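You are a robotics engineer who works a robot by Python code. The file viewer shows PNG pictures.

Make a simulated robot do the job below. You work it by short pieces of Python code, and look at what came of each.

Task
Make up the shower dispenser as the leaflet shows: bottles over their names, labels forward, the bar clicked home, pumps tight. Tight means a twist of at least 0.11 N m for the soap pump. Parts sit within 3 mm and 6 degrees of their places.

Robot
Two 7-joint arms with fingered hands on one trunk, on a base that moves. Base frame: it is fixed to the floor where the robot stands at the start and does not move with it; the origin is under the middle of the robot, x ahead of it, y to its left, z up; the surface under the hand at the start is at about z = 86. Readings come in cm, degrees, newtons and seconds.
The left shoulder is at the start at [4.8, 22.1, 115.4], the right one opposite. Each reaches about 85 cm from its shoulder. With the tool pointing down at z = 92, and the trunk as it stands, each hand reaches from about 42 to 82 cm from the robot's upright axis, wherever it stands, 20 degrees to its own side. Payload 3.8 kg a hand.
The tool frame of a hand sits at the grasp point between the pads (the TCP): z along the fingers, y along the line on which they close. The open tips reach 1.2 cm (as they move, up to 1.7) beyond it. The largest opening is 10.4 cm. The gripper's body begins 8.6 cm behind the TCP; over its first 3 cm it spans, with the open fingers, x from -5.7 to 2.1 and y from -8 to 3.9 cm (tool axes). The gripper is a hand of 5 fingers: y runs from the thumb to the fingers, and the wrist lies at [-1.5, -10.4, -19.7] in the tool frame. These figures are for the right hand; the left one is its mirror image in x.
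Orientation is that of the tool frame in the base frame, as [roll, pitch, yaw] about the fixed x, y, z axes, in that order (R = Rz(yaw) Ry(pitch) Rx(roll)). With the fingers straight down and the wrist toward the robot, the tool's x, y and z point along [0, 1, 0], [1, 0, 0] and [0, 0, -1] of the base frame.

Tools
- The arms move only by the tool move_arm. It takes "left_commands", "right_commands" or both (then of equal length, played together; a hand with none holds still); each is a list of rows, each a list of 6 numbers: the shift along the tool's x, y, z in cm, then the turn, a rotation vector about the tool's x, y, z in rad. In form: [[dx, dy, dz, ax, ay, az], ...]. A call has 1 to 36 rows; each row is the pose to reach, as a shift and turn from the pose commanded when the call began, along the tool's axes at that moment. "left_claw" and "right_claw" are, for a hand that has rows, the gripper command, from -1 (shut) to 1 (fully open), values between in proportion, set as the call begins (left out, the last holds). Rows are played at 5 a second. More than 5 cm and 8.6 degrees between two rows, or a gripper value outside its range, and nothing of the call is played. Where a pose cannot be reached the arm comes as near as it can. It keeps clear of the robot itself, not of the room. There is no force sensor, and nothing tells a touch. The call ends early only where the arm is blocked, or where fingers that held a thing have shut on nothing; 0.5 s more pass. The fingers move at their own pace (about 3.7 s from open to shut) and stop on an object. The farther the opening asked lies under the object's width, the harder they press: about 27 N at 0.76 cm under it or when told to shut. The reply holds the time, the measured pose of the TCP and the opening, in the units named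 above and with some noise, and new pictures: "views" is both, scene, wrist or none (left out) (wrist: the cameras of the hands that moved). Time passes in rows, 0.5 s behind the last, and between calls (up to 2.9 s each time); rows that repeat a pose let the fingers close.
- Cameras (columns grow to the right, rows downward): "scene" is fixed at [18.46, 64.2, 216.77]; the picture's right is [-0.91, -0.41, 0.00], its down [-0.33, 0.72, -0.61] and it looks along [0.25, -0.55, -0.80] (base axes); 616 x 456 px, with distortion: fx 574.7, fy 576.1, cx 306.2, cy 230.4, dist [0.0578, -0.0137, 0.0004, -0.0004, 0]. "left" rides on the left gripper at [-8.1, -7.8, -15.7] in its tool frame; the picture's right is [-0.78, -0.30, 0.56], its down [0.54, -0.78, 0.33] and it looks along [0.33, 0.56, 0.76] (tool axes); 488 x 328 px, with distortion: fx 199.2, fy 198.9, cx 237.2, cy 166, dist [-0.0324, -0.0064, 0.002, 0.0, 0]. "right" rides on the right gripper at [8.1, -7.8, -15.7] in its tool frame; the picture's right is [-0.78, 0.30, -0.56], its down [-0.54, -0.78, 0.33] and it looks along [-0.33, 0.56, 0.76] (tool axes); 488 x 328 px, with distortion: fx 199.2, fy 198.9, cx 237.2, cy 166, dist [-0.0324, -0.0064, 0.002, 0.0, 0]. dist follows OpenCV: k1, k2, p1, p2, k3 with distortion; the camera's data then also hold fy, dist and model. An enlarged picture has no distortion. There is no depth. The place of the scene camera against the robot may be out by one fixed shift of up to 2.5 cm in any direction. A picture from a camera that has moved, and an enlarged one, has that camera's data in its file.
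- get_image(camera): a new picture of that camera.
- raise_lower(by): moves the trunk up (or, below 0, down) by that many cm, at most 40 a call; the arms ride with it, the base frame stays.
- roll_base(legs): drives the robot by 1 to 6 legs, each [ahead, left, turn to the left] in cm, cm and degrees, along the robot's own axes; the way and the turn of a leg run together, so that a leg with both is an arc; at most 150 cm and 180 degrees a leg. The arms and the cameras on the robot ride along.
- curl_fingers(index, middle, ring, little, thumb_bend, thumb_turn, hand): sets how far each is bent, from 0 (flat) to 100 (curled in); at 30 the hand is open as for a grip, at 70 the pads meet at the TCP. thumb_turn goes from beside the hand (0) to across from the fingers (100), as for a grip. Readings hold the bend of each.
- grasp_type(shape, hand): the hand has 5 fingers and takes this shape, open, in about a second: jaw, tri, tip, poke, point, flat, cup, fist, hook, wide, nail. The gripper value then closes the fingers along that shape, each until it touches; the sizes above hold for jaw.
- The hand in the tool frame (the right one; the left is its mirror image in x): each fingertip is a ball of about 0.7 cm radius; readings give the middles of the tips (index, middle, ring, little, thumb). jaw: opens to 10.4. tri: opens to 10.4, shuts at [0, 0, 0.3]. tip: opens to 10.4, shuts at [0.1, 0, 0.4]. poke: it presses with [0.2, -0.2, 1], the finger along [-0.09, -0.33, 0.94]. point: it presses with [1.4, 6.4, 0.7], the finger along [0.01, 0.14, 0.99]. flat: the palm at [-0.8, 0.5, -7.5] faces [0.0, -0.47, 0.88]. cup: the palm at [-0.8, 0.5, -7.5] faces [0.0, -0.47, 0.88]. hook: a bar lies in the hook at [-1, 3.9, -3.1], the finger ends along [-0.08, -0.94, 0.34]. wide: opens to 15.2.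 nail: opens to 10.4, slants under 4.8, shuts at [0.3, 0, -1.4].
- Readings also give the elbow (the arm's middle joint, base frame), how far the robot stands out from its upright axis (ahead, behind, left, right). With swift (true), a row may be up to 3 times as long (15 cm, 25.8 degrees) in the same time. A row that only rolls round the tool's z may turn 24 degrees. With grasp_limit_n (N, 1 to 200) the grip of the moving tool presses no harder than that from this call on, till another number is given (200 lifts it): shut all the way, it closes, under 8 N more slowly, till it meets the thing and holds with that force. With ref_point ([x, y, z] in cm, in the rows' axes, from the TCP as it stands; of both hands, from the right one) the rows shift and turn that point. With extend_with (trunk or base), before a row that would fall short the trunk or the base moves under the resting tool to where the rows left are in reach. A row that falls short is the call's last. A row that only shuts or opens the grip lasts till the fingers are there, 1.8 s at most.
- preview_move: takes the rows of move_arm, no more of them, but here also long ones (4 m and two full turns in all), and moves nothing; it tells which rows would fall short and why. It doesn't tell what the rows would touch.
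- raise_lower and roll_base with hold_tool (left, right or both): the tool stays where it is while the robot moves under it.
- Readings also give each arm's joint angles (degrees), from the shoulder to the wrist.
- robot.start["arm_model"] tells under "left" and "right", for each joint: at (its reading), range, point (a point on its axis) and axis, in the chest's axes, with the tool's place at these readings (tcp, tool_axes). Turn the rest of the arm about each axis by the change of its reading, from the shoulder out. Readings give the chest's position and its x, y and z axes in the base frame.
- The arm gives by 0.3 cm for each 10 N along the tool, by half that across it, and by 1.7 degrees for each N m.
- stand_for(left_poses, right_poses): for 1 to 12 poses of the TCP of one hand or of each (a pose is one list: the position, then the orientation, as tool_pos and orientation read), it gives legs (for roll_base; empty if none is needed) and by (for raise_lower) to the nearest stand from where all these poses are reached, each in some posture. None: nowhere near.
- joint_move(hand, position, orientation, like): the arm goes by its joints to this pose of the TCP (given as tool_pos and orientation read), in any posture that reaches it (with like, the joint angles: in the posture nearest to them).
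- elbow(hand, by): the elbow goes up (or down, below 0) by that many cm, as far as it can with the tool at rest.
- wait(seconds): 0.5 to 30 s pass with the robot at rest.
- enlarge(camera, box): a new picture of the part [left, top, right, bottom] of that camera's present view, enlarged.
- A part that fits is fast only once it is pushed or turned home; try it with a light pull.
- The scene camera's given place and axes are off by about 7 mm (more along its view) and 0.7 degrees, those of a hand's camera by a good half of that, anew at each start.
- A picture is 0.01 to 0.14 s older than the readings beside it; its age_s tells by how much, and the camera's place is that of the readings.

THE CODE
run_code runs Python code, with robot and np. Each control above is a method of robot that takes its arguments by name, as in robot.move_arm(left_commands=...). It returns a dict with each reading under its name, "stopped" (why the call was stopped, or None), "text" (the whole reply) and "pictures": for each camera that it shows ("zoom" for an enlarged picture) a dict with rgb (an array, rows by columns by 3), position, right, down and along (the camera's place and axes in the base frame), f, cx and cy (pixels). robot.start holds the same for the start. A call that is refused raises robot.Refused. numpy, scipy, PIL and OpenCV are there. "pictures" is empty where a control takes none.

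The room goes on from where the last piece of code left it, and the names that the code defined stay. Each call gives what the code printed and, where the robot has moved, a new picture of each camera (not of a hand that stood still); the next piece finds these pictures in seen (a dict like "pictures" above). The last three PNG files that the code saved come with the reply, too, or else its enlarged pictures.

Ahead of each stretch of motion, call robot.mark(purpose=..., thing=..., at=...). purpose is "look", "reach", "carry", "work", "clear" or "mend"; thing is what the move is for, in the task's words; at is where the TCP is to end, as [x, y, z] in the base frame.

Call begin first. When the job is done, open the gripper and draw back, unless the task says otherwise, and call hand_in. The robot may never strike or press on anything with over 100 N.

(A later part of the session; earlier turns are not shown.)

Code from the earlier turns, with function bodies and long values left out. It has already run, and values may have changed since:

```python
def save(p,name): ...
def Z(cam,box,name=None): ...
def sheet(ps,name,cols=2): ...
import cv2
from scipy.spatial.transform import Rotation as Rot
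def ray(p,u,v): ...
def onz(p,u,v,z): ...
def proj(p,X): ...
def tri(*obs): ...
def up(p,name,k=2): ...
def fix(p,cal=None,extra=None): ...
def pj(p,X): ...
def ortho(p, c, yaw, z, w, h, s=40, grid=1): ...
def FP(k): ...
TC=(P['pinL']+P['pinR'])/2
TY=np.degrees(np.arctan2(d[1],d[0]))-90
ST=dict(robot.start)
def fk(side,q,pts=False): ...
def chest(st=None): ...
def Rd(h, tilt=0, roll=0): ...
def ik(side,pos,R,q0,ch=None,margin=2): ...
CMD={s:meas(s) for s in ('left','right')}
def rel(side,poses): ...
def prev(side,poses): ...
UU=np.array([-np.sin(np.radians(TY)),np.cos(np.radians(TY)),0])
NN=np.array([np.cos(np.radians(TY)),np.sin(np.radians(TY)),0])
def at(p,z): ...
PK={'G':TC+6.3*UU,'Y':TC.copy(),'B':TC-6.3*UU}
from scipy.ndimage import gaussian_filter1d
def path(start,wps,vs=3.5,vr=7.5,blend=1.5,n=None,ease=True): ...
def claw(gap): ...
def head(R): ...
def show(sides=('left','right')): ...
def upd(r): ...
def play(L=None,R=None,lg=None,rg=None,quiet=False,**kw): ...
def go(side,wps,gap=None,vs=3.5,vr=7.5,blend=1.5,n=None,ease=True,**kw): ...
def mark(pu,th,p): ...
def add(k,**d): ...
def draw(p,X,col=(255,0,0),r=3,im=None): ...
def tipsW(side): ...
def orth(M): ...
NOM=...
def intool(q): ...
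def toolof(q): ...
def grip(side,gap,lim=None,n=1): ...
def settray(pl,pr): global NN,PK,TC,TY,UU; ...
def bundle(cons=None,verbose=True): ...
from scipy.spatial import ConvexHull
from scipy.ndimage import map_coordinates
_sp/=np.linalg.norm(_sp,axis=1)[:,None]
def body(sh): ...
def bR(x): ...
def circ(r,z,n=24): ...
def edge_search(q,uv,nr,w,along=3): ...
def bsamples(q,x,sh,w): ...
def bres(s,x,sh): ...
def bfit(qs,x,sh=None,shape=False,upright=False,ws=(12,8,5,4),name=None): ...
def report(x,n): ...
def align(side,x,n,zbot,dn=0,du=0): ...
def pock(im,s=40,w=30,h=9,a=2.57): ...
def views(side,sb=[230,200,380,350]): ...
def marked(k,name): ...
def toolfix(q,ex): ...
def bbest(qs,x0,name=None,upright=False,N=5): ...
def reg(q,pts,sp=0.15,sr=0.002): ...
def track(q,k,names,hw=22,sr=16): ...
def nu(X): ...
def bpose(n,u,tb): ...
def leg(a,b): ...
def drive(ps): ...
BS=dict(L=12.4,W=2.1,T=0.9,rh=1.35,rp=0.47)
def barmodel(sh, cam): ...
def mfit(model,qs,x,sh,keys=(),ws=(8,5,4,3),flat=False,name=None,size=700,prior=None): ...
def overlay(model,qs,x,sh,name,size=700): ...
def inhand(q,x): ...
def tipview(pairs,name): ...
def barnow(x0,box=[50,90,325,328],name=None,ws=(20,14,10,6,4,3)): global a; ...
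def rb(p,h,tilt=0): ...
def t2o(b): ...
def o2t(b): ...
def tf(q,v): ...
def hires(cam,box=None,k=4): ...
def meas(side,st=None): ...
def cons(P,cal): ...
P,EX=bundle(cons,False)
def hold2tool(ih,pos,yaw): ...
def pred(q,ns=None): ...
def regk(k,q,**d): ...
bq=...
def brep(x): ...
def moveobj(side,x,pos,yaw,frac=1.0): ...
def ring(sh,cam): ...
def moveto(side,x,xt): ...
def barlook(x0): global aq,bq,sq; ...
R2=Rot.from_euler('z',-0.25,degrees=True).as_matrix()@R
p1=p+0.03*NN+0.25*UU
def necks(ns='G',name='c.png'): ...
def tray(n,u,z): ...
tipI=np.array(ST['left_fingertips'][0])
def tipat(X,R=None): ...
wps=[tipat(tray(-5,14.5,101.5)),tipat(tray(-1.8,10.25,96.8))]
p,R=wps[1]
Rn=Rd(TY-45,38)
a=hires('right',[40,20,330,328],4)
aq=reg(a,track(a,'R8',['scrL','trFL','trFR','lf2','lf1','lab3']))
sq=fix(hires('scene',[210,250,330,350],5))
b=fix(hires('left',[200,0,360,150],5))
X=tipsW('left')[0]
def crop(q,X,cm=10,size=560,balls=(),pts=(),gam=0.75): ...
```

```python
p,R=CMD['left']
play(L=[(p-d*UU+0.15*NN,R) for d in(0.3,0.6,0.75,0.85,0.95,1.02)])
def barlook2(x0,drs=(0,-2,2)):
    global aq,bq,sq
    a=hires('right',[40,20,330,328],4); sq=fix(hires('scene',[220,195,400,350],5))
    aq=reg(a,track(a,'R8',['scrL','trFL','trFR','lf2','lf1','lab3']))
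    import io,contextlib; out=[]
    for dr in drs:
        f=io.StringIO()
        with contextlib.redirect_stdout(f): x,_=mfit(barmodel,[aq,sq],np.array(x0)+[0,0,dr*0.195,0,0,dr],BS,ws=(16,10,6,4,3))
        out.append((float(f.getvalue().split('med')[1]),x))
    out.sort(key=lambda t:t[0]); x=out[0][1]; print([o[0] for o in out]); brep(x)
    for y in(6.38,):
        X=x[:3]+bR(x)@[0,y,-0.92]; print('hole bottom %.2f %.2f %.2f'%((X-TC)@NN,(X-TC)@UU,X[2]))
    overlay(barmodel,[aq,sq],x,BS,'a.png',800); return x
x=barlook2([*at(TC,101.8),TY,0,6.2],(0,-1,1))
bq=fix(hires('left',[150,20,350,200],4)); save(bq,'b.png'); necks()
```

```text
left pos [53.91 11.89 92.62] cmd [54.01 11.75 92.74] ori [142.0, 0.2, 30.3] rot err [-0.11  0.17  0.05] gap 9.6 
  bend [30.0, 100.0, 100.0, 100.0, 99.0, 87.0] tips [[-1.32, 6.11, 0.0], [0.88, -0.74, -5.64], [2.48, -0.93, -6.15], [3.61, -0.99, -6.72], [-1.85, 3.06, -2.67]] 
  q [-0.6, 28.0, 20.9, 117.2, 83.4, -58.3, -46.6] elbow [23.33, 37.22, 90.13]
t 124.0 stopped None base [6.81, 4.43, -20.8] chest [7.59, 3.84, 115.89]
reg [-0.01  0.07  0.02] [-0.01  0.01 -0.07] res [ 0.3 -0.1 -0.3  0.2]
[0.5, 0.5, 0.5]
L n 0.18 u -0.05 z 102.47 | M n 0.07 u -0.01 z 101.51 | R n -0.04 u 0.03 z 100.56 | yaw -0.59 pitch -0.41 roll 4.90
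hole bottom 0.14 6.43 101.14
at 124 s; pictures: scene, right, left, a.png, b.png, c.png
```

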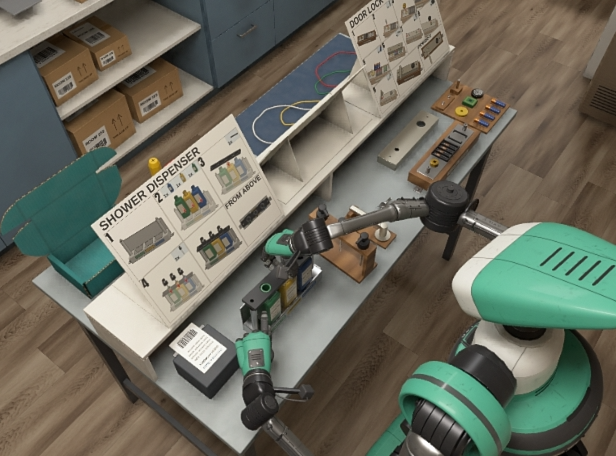

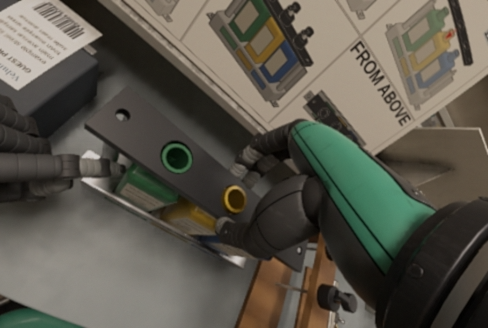

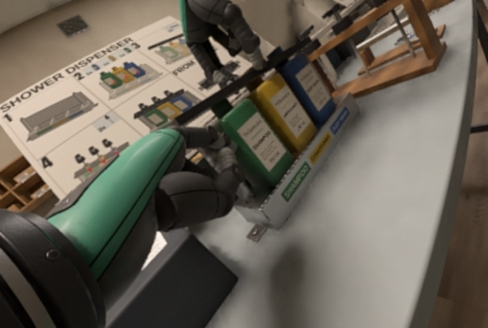

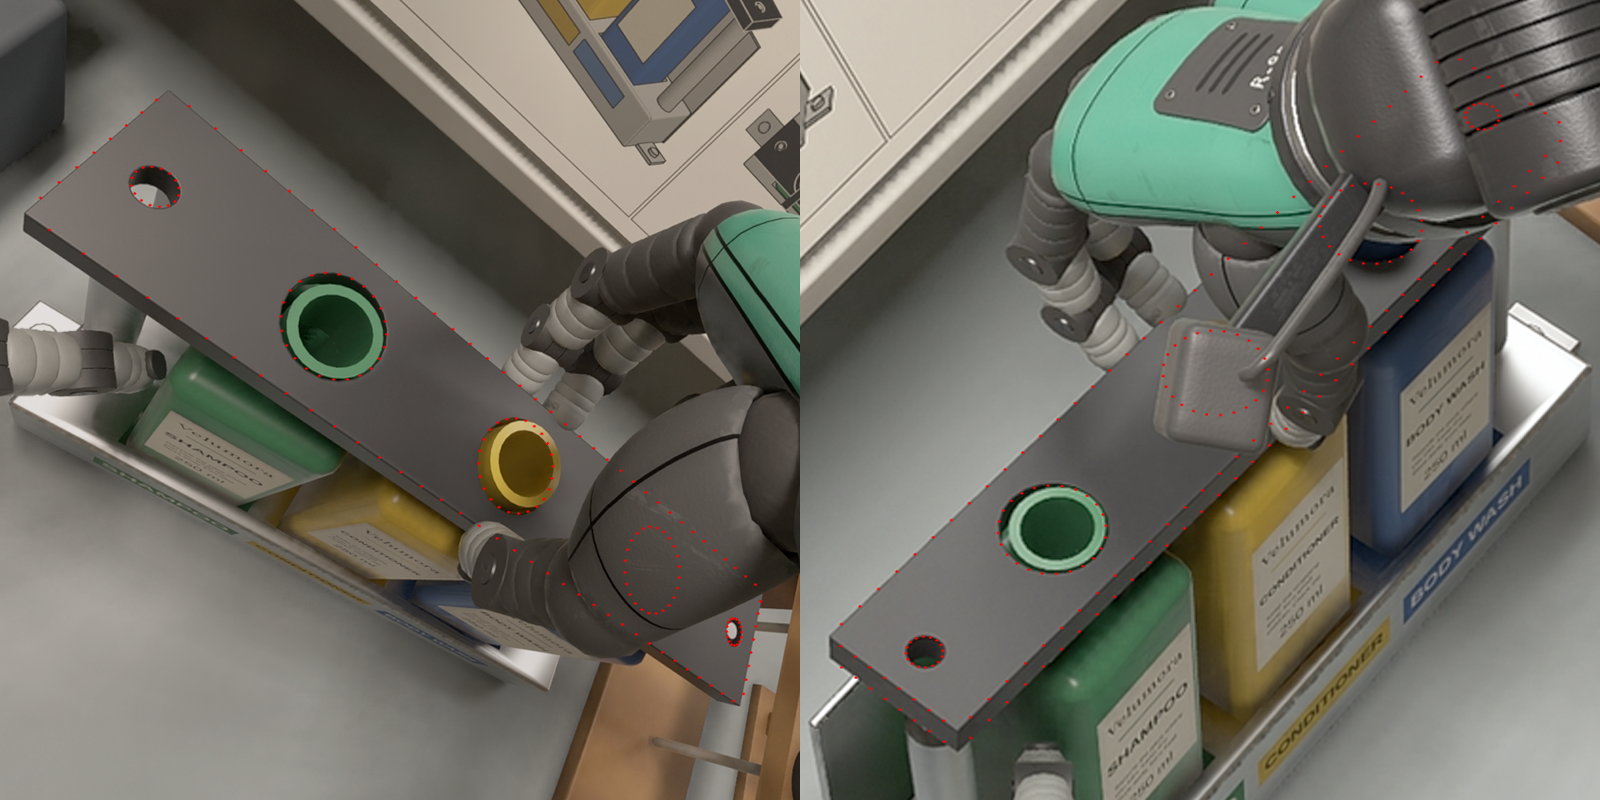

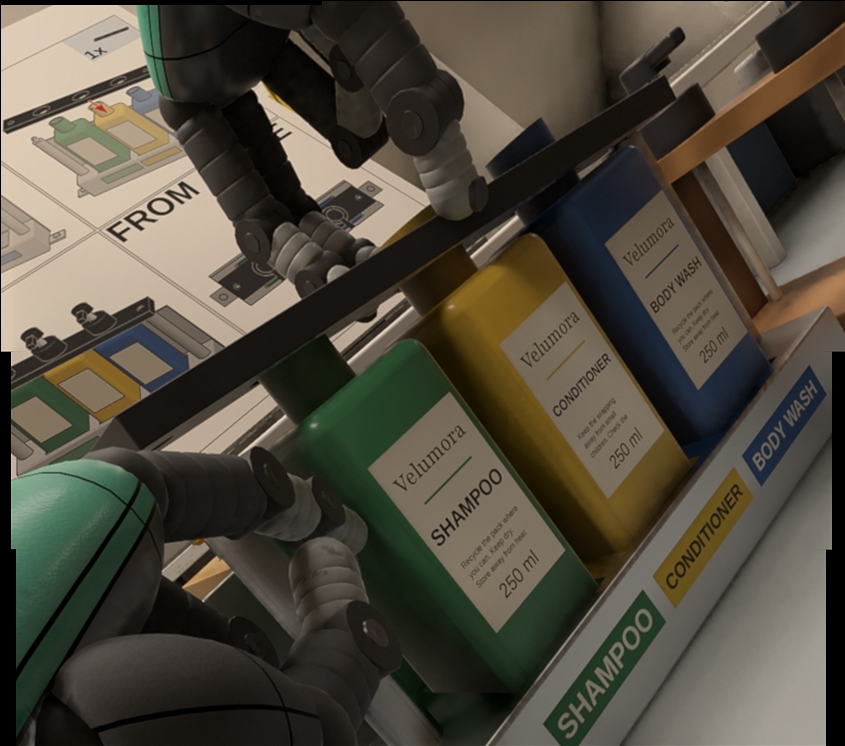

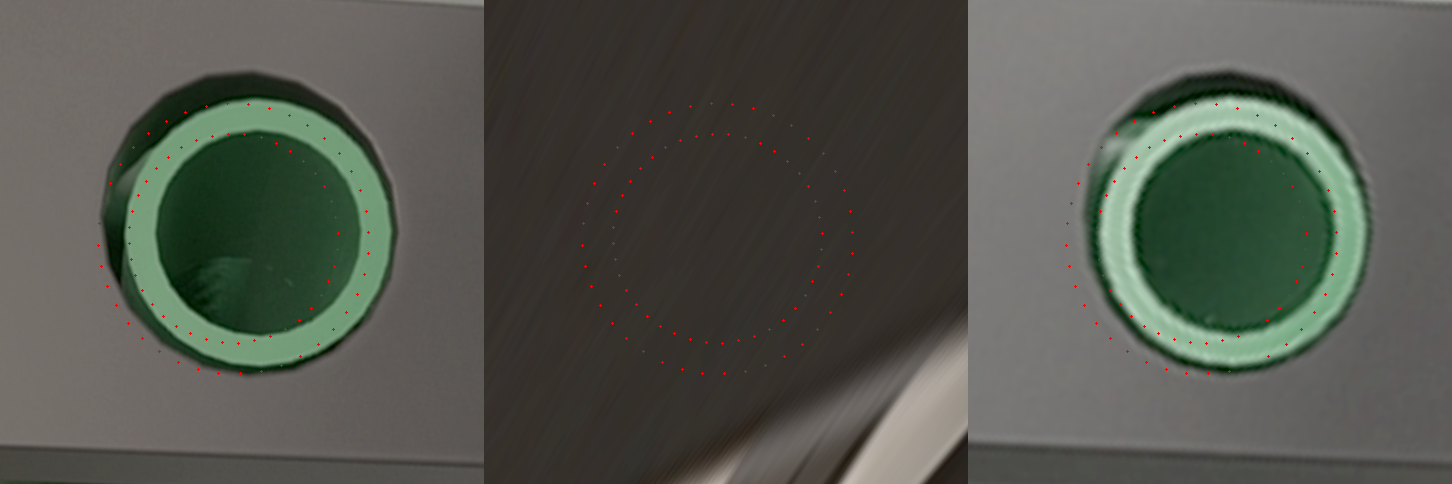

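```python
p,R=CMD['left']
Lp=path(CMD['left'],[(p+0.7*UU-0.3*NN,R),tipat(tray(-6,14.5,101)),(tray(-3,23,107),Rd(TY-33))],vs=2.2,blend=1.0,n=16)
xt=np.array([*at(TC-0.02*NN-0.15*UU,100.95),TY-0.05,0,2.0]); w1=moveto('right',x,xt)
xt=np.array([*at(TC-0.02*NN-0.15*UU,100.4),TY-0.05,0,0]); w2=moveto('right',x,xt)
Rp=[CMD['right']]*7+path(CMD['right'],[w1,w2],vs=0.3,n=9,blend=0.05)
print(robot.preview_move(left_commands=rel('left',Lp),right_commands=rel('right',Rp))['text'].split('\n')[0])
mark('carry','bar',w2[0])
play(L=Lp,R=Rp)
x=barlook2([*at(TC,100.6),TY,0,0.3],(0,1,2))
bq=fix(hires('left',[200,0,420,230],4)); save(bq,'b.png')
```

```text
every row is in reach
left pos [ 56.91  20.89 106.89] cmd [ 57.03  20.59 107.  ] ori [-180.0, -0.2, 42.1] rot err [ 0.14 -0.14 -0.15] gap 9.6 
  bend [29.0, 100.0, 100.0, 100.0, 99.0, 87.0] tips [[-1.38, 6.26, 0.03], [0.88, -0.74, -5.64], [2.48, -0.93, -6.15], [3.61, -0.99, -6.72], [-1.85, 3.06, -2.67]] 
  q [48.5, 70.1, -11.9, 104.6, 85.0, -85.9, -5.1] elbow [36.98, 45.65, 109.3]
right pos [ 55.41  -2.65 100.61] cmd [ 55.26  -2.67 100.48] ori [-176.0, 6.5, 78.1] rot err [0.17 0.11 0.25] gap 3.76 
  bend [54.0, 56.0, 100.0, 100.0, 57.0, 100.0] tips [[0.97, 2.77, 0.48], [-0.92, 2.59, 0.3], [-2.47, -0.45, -6.47], [-3.65, -0.6, -7.01], [-0.03, -2.66, 0.24]] 
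  q [103.8, -2.5, -87.8, 70.3, -117.2, 84.5, -117.1] elbow [31.94, -24.48, 119.02]
t 128.1 stopped None base [6.81, 4.43, -20.8] chest [7.54, 3.85, 115.99]
reg [-0.04  0.06 -0.  ] [-0.08 -0.    0.1 ] res [ 0.4 -0.5 -0.6  1. ]
[0.51, 0.51, 0.51]
L n 0.03 u 0.11 z 100.63 | M n -0.00 u 0.11 z 100.62 | R n -0.04 u 0.11 z 100.62 | yaw -0.19 pitch 0.69 roll 0.02
hole bottom 0.01 6.49 99.70
at 128 s; pictures: scene, right, left, a.png, b.png
```

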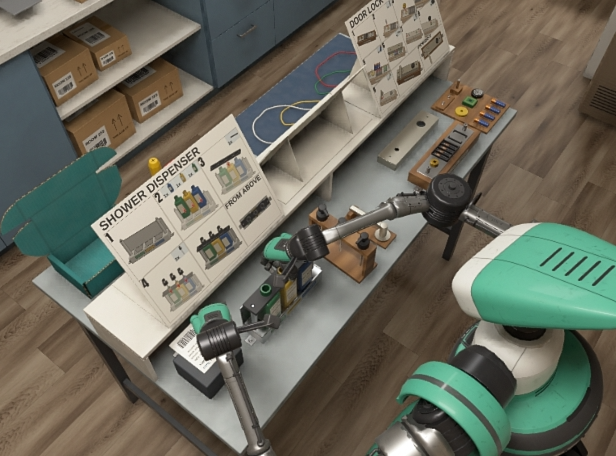

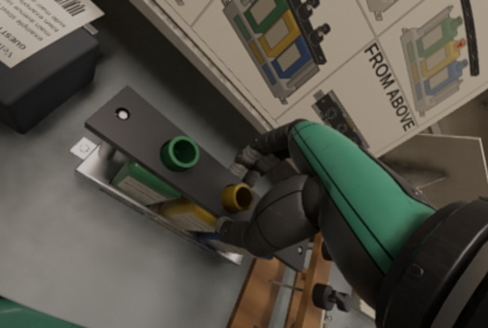

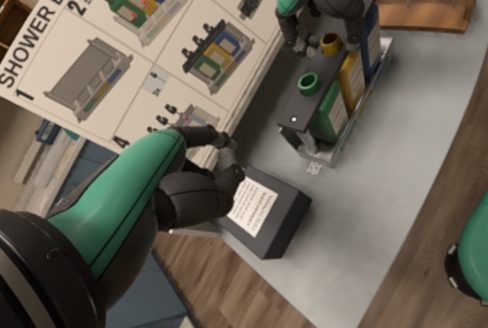

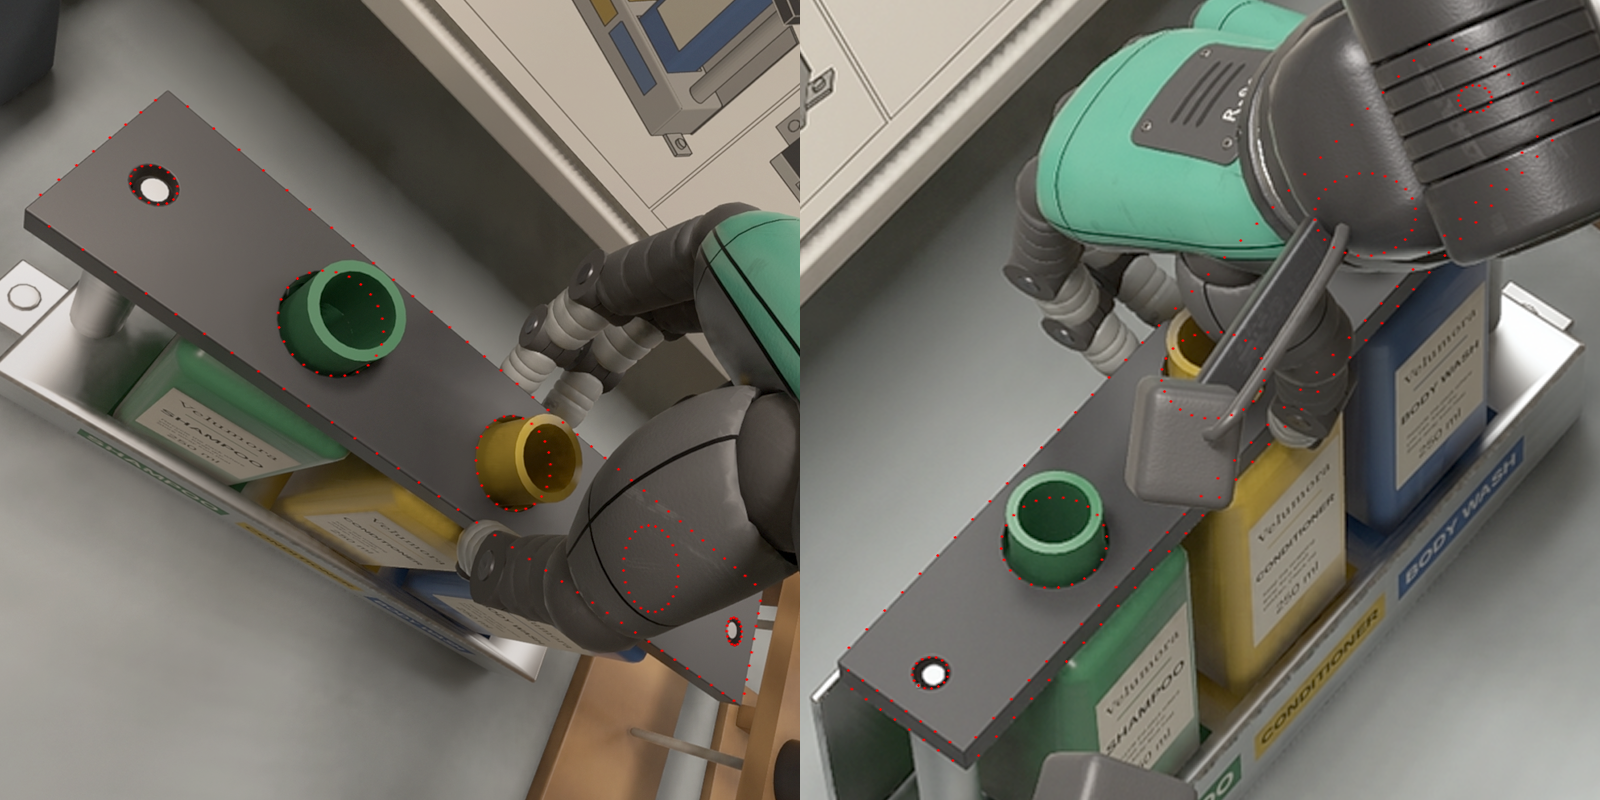

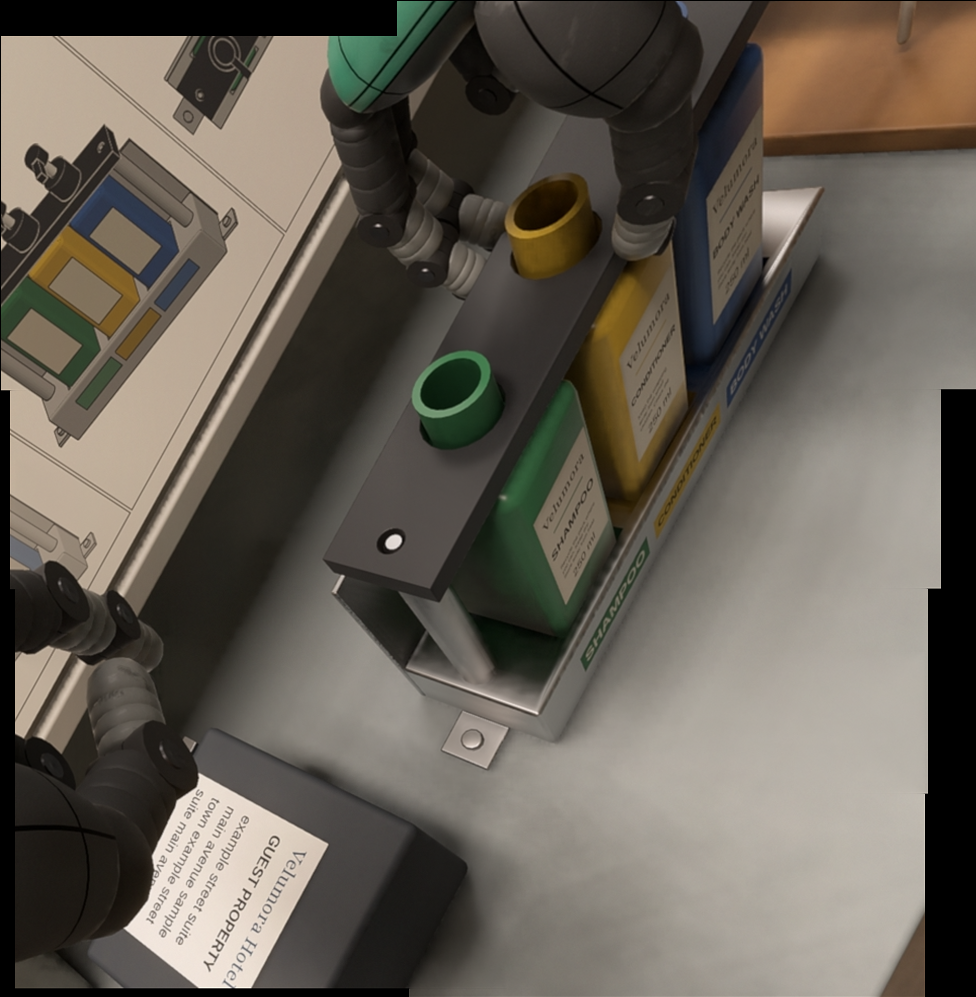

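```python
def ring1(sh,cam):
    c=circ(1,0,32); t=np.stack([-c[:,1],c[:,0],c[:,2]],1); return c*sh['r'],t
print(mfit(ring1,[FP(k) for k in('L1','L2','L4','R5','R4')],[*at(P['pinL'],99.5),0,0,0],dict(r=0.75),keys=['r'],flat=True,ws=(6,4,3))[0][2],mfit(ring1,[FP(k) for k in('L0','L3','R3','L7','R7')],[*at(P['pinR'],99.5),0,0,0],dict(r=0.75),keys=['r'],flat=True,ws=(6,4,3))[0][2])
mark('clear','bar',tray(0,0,105))
grip('right',5.2)
mark('reach','bar',tray(0,10.6,101.7))
upd(robot.grasp_type(shape='tri',hand='left'))
RL,RR=Rd(TY-25),Rd(TY+22)
p,R=CMD['right']
Rp=path(CMD['right'],[(at(p,105),R),(tray(0,-10.6,105),RR),(tray(0,-10.6,104),RR)],n=12,blend=1.2)
Lp=path(CMD['left'],[(tray(-1,16,106),RL)],n=12)
print(robot.preview_move(left_commands=rel('left',Lp),right_commands=rel('right',Rp))['text'].split('\n')[0])
```

```text
fit [57.59  8.39 99.46 11.94 -0.   -0.  ] {'r': 0.81} med 0.38
fit [ 53.01 -13.48  99.52  -9.27   0.    -0.  ] {'r': 0.8} med 0.47
99.45745100436933 99.5223498405255
right pos [ 55.35  -2.58 100.53] cmd [ 55.26  -2.67 100.48] ori [-176.3, 6.5, 78.0] rot err [ 0.12 -0.18  0.18] gap 5.17 
  bend [50.0, 50.0, 96.0, 97.0, 51.0, 100.0] tips [[0.91, 3.3, 0.36], [-0.76, 3.3, 0.37], [-2.45, -0.6, -5.7], [-3.7, -0.65, -6.4], [0.06, -3.41, 0.32]] 
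  q [103.8, -2.5, -87.9, 70.4, -117.4, 84.5, -116.9] elbow [31.74, -24.22, 118.5]
t 129.7 stopped None base [6.81, 4.43, -20.8] chest [7.54, 3.86, 115.99]
every row is in reach
at 131 s; pictures: scene, right
```

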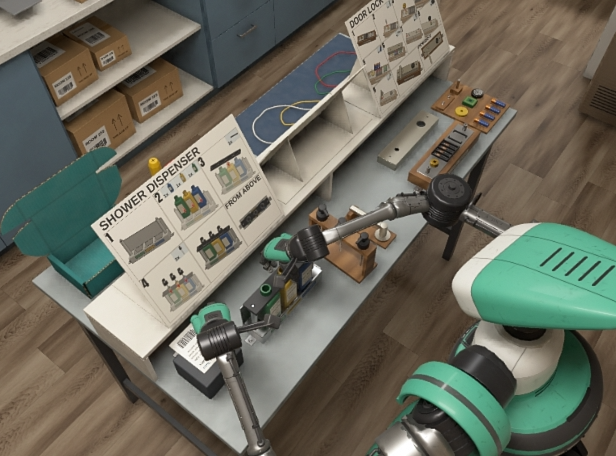

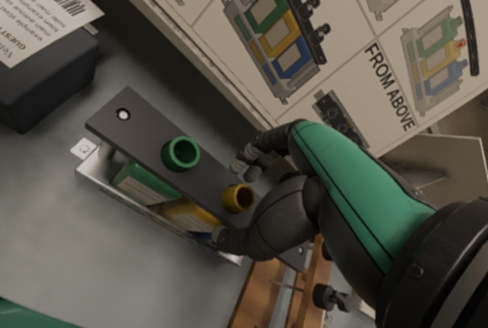

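```python
Rp=path(CMD['right'],[(at(p,105),R),(tray(0,-10.6,105),RR),(tray(0,-10.6,102.6),RR)],n=13,blend=1.2,ease=False)
Lp=path(CMD['left'],[(tray(-0.5,14,106),RL),(tray(0,10.6,104.5),RL),(tray(0,10.6,102.6),RL)],n=13)
print([round(float(q[0][2]),1) for q in Rp])
t=robot.preview_move(left_commands=rel('left',Lp),right_commands=rel('right',Rp))['text']; print(t.split('\n')[0])
if t.startswith('every'):
    play(L=Lp,R=Rp,lg=0.4,rg=0.4)
    a=fix(hires('right',[40,20,330,300],3)); b=fix(hires('left',[160,20,450,300],3)); sq=fix(hires('scene',[220,195,400,350],5))
    save(a,'a.png'); save(b,'b.png'); save(sq,'c.png')
    for s in CMD: print([nu(X-at(TC,0)).round(2) for X in tipsW(s)[[0,1,4]]])
```

```text
[101.8, 103.2, 104.4, 105.0, 105.0, 105.0, 105.0, 105.0, 105.0, 105.0, 104.9, 103.9, 102.6]
every row is in reach
left pos [ 57.24   7.78 102.52] cmd [ 57.44   7.83 102.6 ] ori [179.9, 0.1, 50.2] rot err [-0.14 -0.02 -0.05] gap 4.76 
  bend [32.0, 66.0, 95.0, 96.0, 53.0, 100.0] tips [[-0.94, 5.48, 0.44], [0.92, 1.16, 0.36], [2.47, -0.69, -5.53], [3.61, -0.94, -6.19], [0.01, -2.53, 0.35]] 
  q [58.3, 52.7, -29.1, 109.7, 62.6, -87.2, 17.7] elbow [41.87, 38.26, 105.16]
right pos [ 53.18 -12.87 102.72] cmd [ 53.11 -12.92 102.6 ] ori [-179.8, 0.0, 97.5] rot err [-0.04  0.2   0.25] gap 0.33 
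  bend [68.0, 68.0, 95.0, 96.0, 69.0, 100.0] tips [[0.92, 0.91, 0.37], [-0.81, 0.88, 0.41], [-2.57, -0.66, -5.48], [-3.74, -0.96, -6.24], [0.07, -0.99, 0.24]] 
  q [100.0, 25.6, -81.4, 92.3, -111.1, 71.0, -139.0] elbow [25.54, -37.33, 116.98]
t 133.9 stopped None base [6.81, 4.43, -20.8] chest [7.54, 3.84, 115.99]
[array([  4.38,   7.33, 102.09]), array([  1.26,  10.85, 102.16]), array([ -2.47,  11.59, 102.17])]
[array([  0.55,  -9.34, 102.35]), array([  1.18, -10.95, 102.31]), array([ -0.88, -10.84, 102.48])]
at 136 s; pictures: scene, right, left, a.png, b.png, c.png
```

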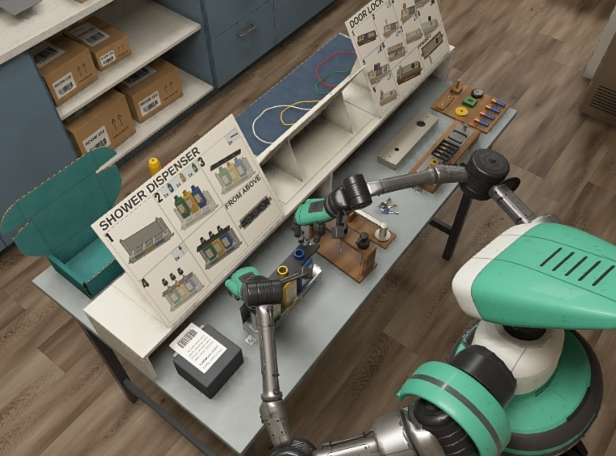

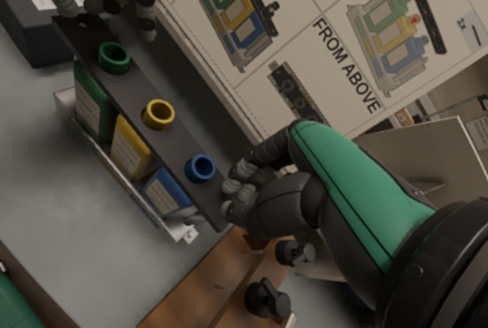

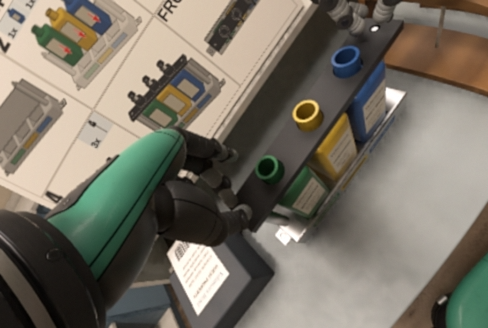

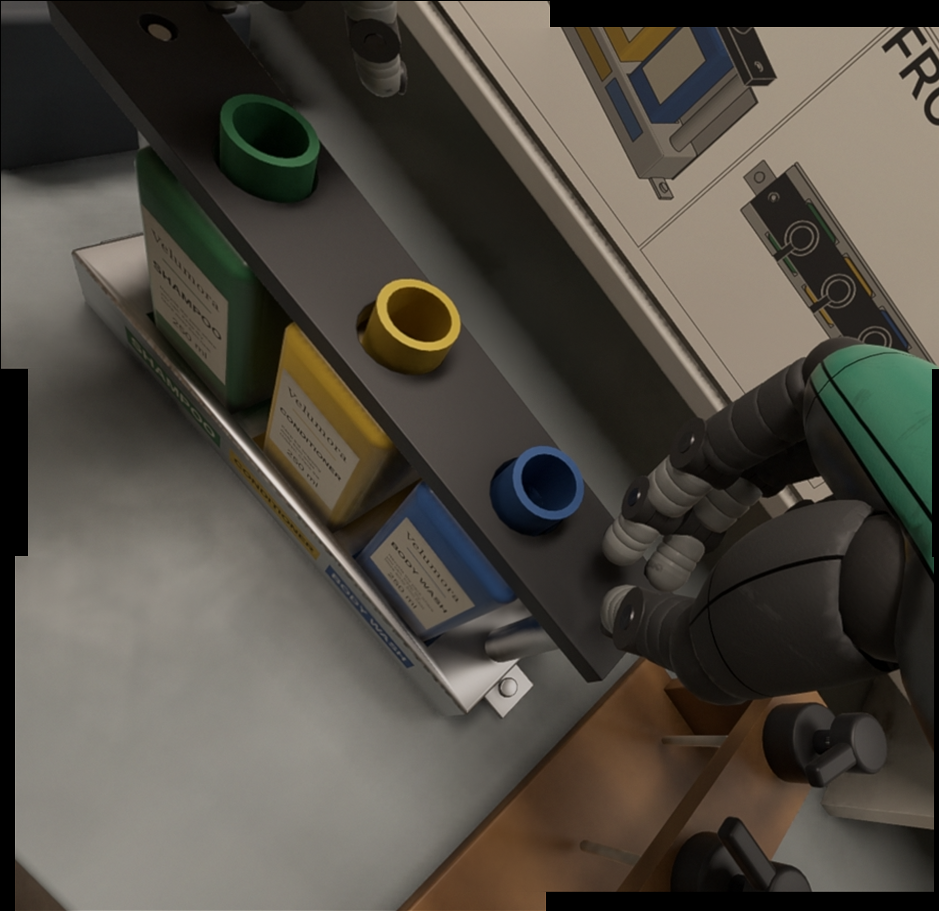

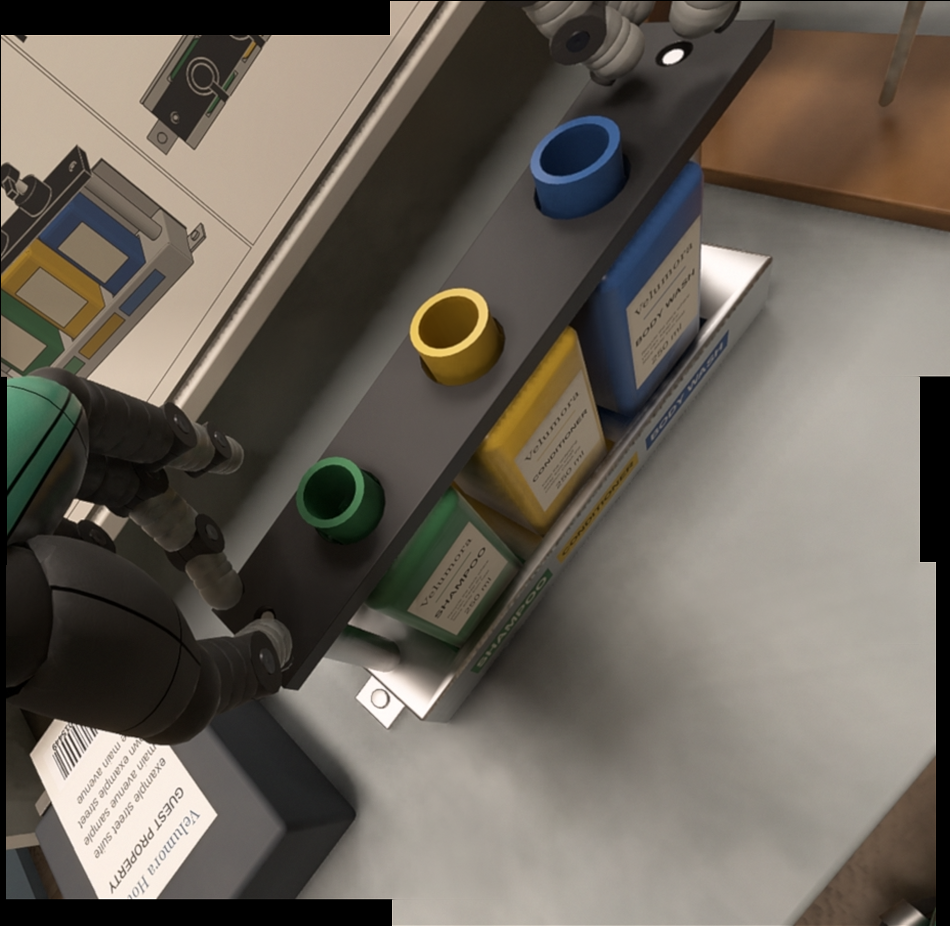

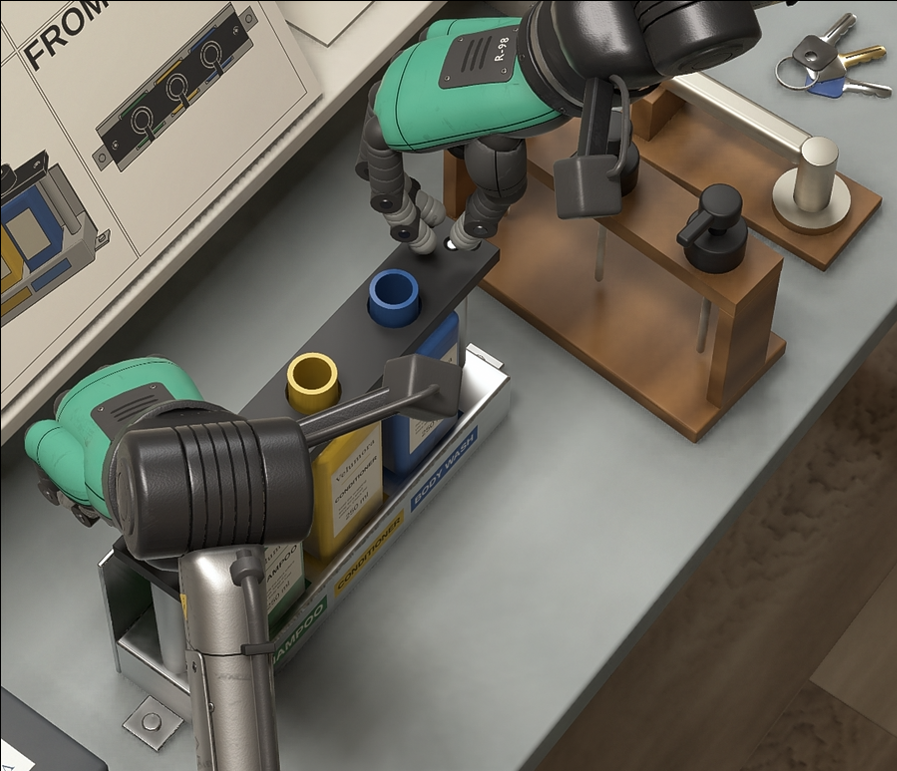

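```python
r=grip('left',0.0,27); print(r['text'][:400])
```

```text
left pos [ 57.23   7.81 102.52] cmd [ 57.44   7.83 102.6 ] ori [179.9, 0.0, 50.2] rot err [-0.06 -0.08 -0.05] gap 0.01 
  bend [71.0, 71.0, 95.0, 96.0, 70.0, 100.0] tips [[-0.94, 0.26, 0.41], [0.89, 0.29, 0.39], [2.47, -0.69, -5.53], [3.61, -0.94, -6.19], [0.0, -0.57, 0.29]] 
  q [58.3, 52.7, -29.1, 109.7, 62.6, -87.2, 17.8] elbow [41.87, 38.26, 105.16]
t 139.7 stopped None base [6.81, 4.43, -20.8] chest [7.54, 3.85, 115.99]
time_s: 139.7
left_tool_pos: [65.29, 7.31, 102.52]
left_orientation: [179.9, 0.0, 50.2]
left_finger_gap: 0.01
left_shape: tri
left_bend: [71.0, 71.0, 95.0, 96.0, 70.0, 100.0]
left_fingertips: [[-0.94, 0.26, 0.41], [0.89, 0.29, 0.39], [2.47, -0.69, -5.53], [3.61, -0.94, -6.19], [0.0, -0.57, 0.29]]
left_joint angles: [58.3, 52.7, -29.1, 109.7, 62.6, -87.2, 17.8]
left_elbow: [41.87, 38.26, 105.16]
ri
at 140 s; pictures: scene, left
```

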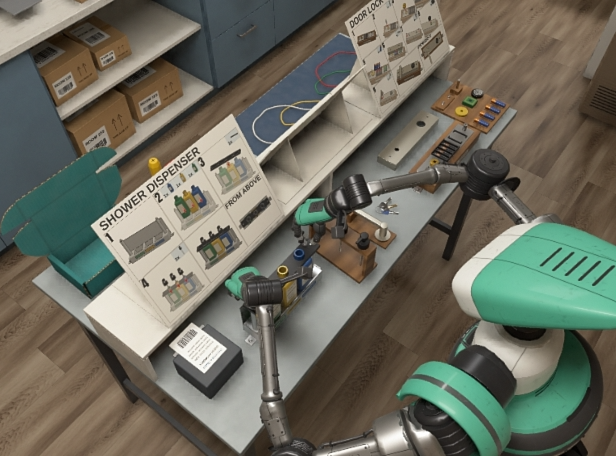

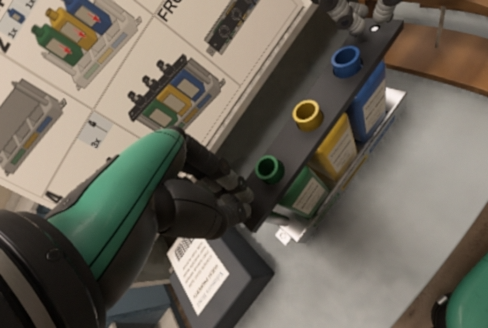

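```python
def barz(name=None):
    s=fix(hires('scene',[230,215,350,335],6))
    x,_=mfit(barmodel,[s],[*at(TC+0.03*UU,100.5),TY,0,0],BS,ws=(5,4,3),prior=np.array([.002,.002,1,.005,.02,10]),name=name,size=900); brep(x); return s
s_before=barz()
mark('work','bar',tray(0,10.6,101.4))
zs=[102.1,101.7,101.35,101.0,100.65,100.65]
play(L=[(at(CMD['left'][0]+0.15*NN,z),RL) for z in zs],R=[(at(CMD['right'][0],z-0.1),RR) for z in zs])
s_after=barz('a.png')
```

```text
fit [ 55.26  -2.51 100.59 -11.78  -0.    -0.37] {} med 0.6
L n -0.02 u 0.03 z 100.52 | M n -0.02 u 0.03 z 100.59 | R n -0.02 u 0.03 z 100.66 | yaw -0.00 pitch -0.00 roll -0.37
left pos [ 57.27   7.59 101.43] cmd [ 57.58   7.8  100.65] ori [179.1, 0.1, 50.2] rot err [-0.62 -0.66 -0.05] gap 0.01 
  bend [71.0, 72.0, 100.0, 100.0, 74.0, 100.0] tips [[-0.76, 0.29, 0.37], [0.85, 0.02, 0.22], [2.54, -0.58, -6.26], [3.68, -0.68, -6.79], [-0.01, -0.13, 0.1]] 
  q [56.1, 53.0, -29.1, 109.8, 61.6, -84.5, 17.5] elbow [41.45, 38.85, 104.77]
right pos [ 53.19 -12.91 101.4 ] cmd [ 53.11 -12.92 100.55] ori [179.7, -0.2, 97.4] rot err [ 0.25 -0.26  0.15] gap 0.43 
  bend [68.0, 68.0, 95.0, 96.0, 68.0, 100.0] tips [[0.92, 0.91, 0.37], [-0.81, 0.88, 0.41], [-2.57, -0.66, -5.48], [-3.74, -0.96, -6.24], [0.07, -0.99, 0.24]] 
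  q [98.7, 25.9, -82.1, 92.7, -112.5, 69.4, -138.3] elbow [25.28, -37.39, 116.22]
t 141.5 stopped None base [6.81, 4.42, -20.8] chest [7.15, 3.82, 115.82]
fit [ 55.28  -2.51 100.53 -11.78   0.    -0.29] {} med 0.63
L n -0.00 u 0.03 z 100.47 | M n -0.00 u 0.03 z 100.53 | R n -0.00 u 0.03 z 100.59 | yaw -0.00 pitch 0.00 roll -0.29
at 141 s; pictures: scene, right, left, a.png
```

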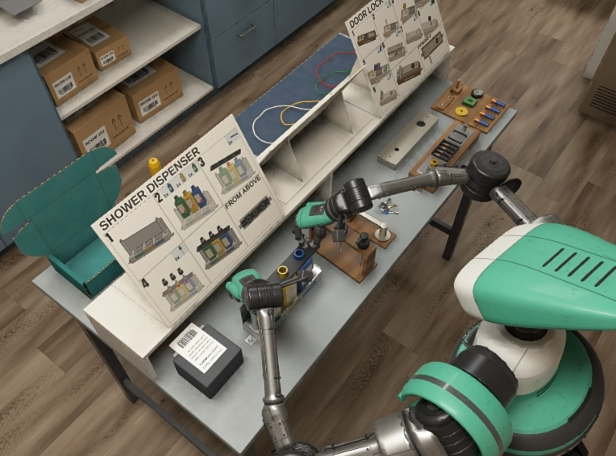

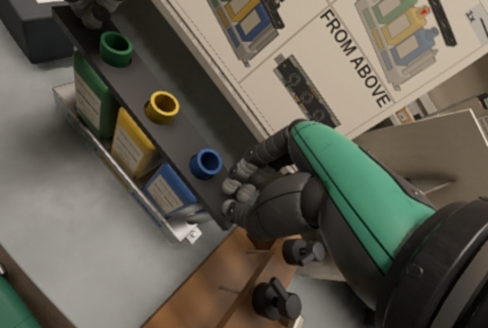

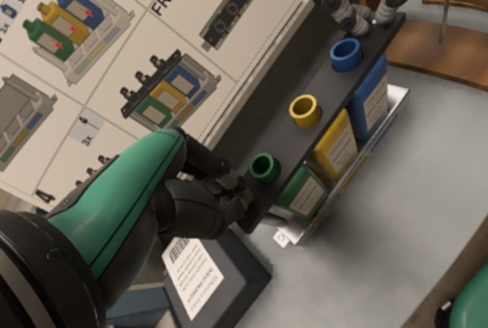

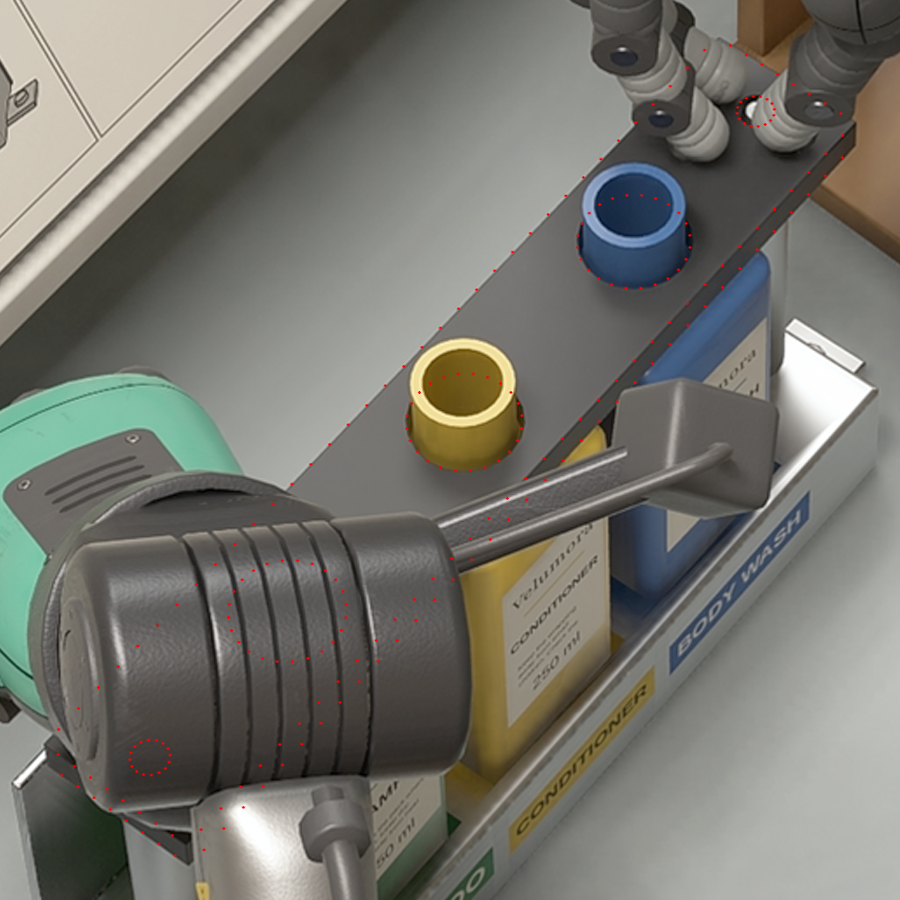

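```python
X=tray(0,-7,100.5)
c0=crop(s_before,X,13,800); c1=crop(s_after,X,13,800)
sheet([np.dstack([c0[...,1],c1[...,1],c1[...,1]]),c1],'a.png')
def edgez(q,n,us,z0,half=0.45):
    g=cv2.cvtColor(q['rgb'],cv2.COLOR_RGB2GRAY).astype(float); zs=np.arange(z0-half,z0+half,0.01); pr=[]
    for z in zs:
        uv=pj(q,np.array([tray(n,u,z) for u in us])); pr.append(map_coordinates(g,[uv[:,1],uv[:,0]],order=1).mean())
    d=np.abs(np.gradient(gaussian_filter1d(np.array(pr),2))); return round(float(zs[d.argmax()]),2)
for q in(s_before,s_after): print([edgez(q,2.09,np.linspace(u,u+2,30),100.5) for u in(-8,-5,-2,0.5)],[edgez(q,-2.09,np.linspace(u,u+2,30),100.5) for u in(-9,-6,-3)],[edgez(q,-2.09,np.linspace(u,u+2,30),99.6) for u in(-8,)])
a=fix(hires('right',[40,0,260,260],5)); b=fix(hires('left',[230,0,430,250],5))
sheet([crop(b,tray(0,-10.5,100),7),crop(a,tray(0,10.5,100),7),crop(a,tray(0,-10.5,99),9)],'b.png',3)
```

```text
[100.56, 100.57, 100.57, 100.58] [100.62, 100.63, 100.62] [99.56]
[100.51, 100.51, 100.52, 100.52] [100.58, 100.57, 100.58] [99.53]
at 141 s; pictures: a.png, b.png
```

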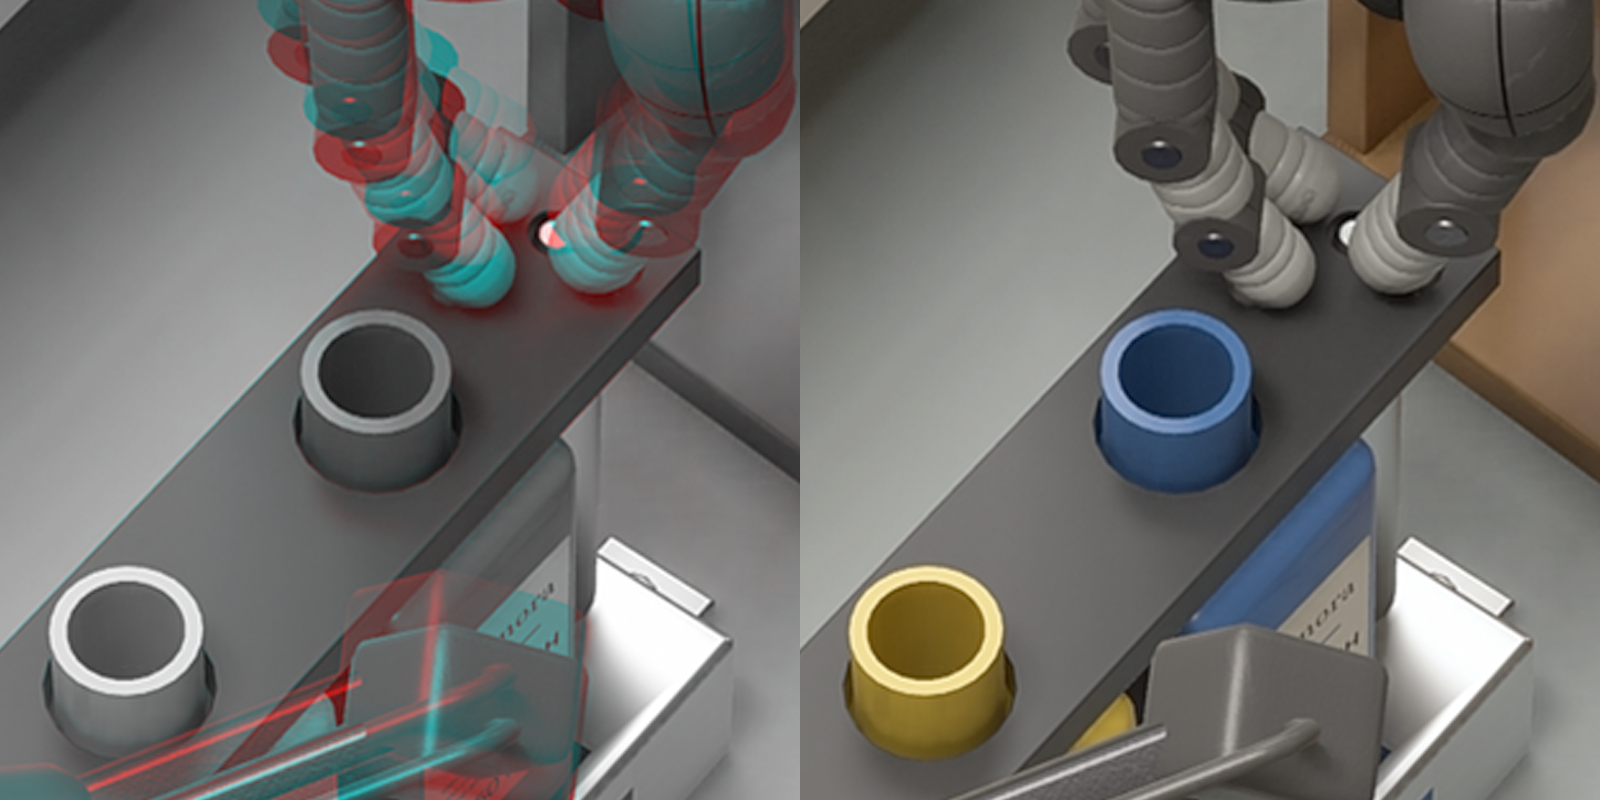

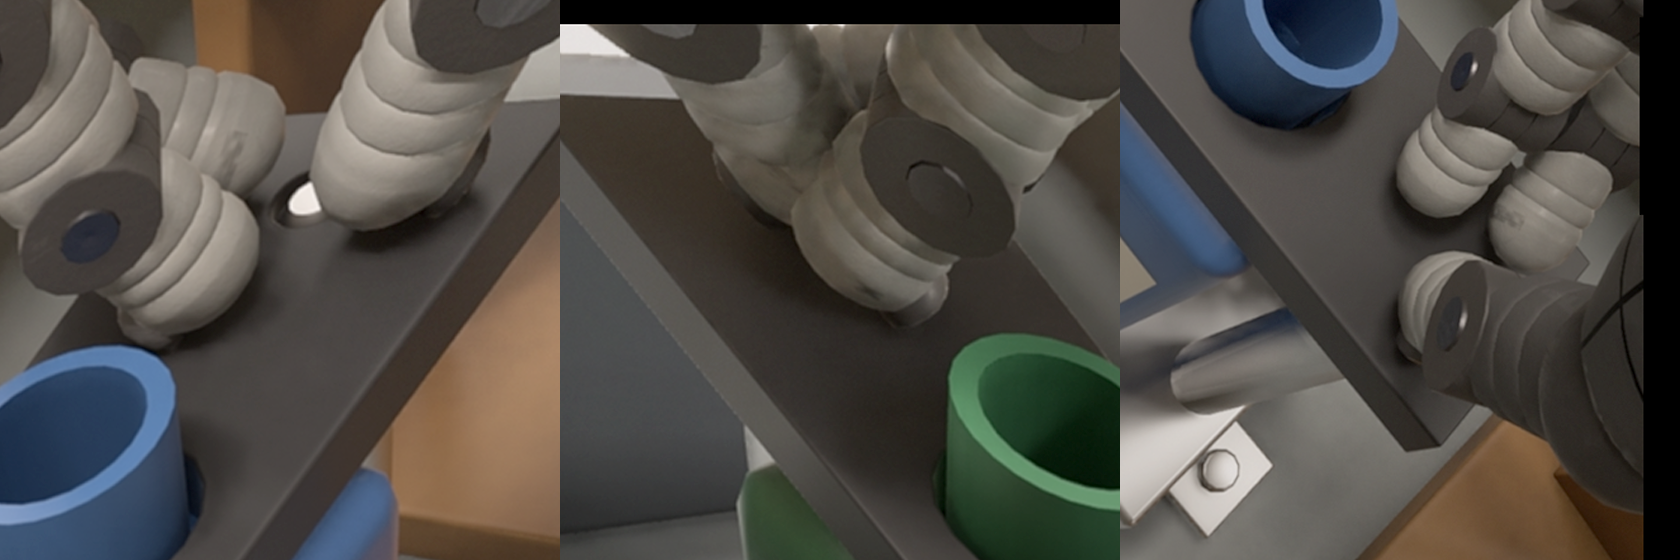

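```python
def barh():
    q=fix(hires('scene',[230,215,350,335],6))
    print([edgez(q,2.09,np.linspace(u,u+2,30),100.5) for u in(-8,-5,-2,0.5,3,8.5,10)],[edgez(q,-2.09,np.linspace(u,u+2,30),100.5) for u in(-9,-6,-3,9)]); return q
zs=[100.45,100.3,100.3]
play(L=[(at(CMD['left'][0],z),RL) for z in zs],R=[(at(CMD['right'][0],z-0.1),RR) for z in zs])
barh()
zs=[101,102,102.7]
play(L=[(at(CMD['left'][0],z),RL) for z in zs],R=[(at(CMD['right'][0],z),RR) for z in zs],quiet=True)
q=barh()
b=fix(hires('left',[230,0,430,250],5)); a=fix(hires('right',[40,0,260,260],5))
sheet([crop(b,tray(0,-10.5,100),7),crop(a,tray(0,10.5,100),7),crop(q,tray(0,-10.5,99),9)],'b.png',3)
```

```text
left pos [ 57.27   7.72 101.35] cmd [ 57.58   7.8  100.3 ] ori [178.9, 0.2, 50.2] rot err [-0.82 -0.76 -0.05] gap 0.01 
  bend [71.0, 72.0, 100.0, 100.0, 68.0, 100.0] tips [[-0.87, 0.04, 0.35], [1.08, 0.12, 0.26], [2.5, -0.42, -6.54], [3.7, -0.56, -6.93], [0.04, -0.46, 0.08]] 
  q [55.8, 53.1, -29.0, 109.8, 61.5, -84.3, 17.4] elbow [41.52, 38.78, 104.68]
right pos [ 52.92 -12.81 101.45] cmd [ 53.11 -12.92 100.2 ] ori [179.7, -0.1, 97.4] rot err [ 0.15 -0.28  0.15] gap 0.43 
  bend [68.0, 68.0, 95.0, 96.0, 69.0, 100.0] tips [[0.92, 0.91, 0.37], [-0.81, 0.88, 0.41], [-2.57, -0.66, -5.48], [-3.74, -0.96, -6.24], [-0.13, -0.82, 0.28]] 
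  q [98.6, 26.0, -82.2, 92.9, -112.6, 69.4, -138.2] elbow [25.69, -37.36, 116.34]
t 142.6 stopped None base [6.79, 4.43, -20.8] chest [7.06, 3.97, 115.9]
[100.51, 100.51, 100.52, 100.52, 100.52, 100.88, 100.4] [100.58, 100.57, 100.58, 100.26]
[100.52, 100.51, 100.52, 100.52, 100.54, 100.52, 100.53] [100.58, 100.57, 100.56, 100.83]
at 144 s; pictures: scene, right, left, b.png
```

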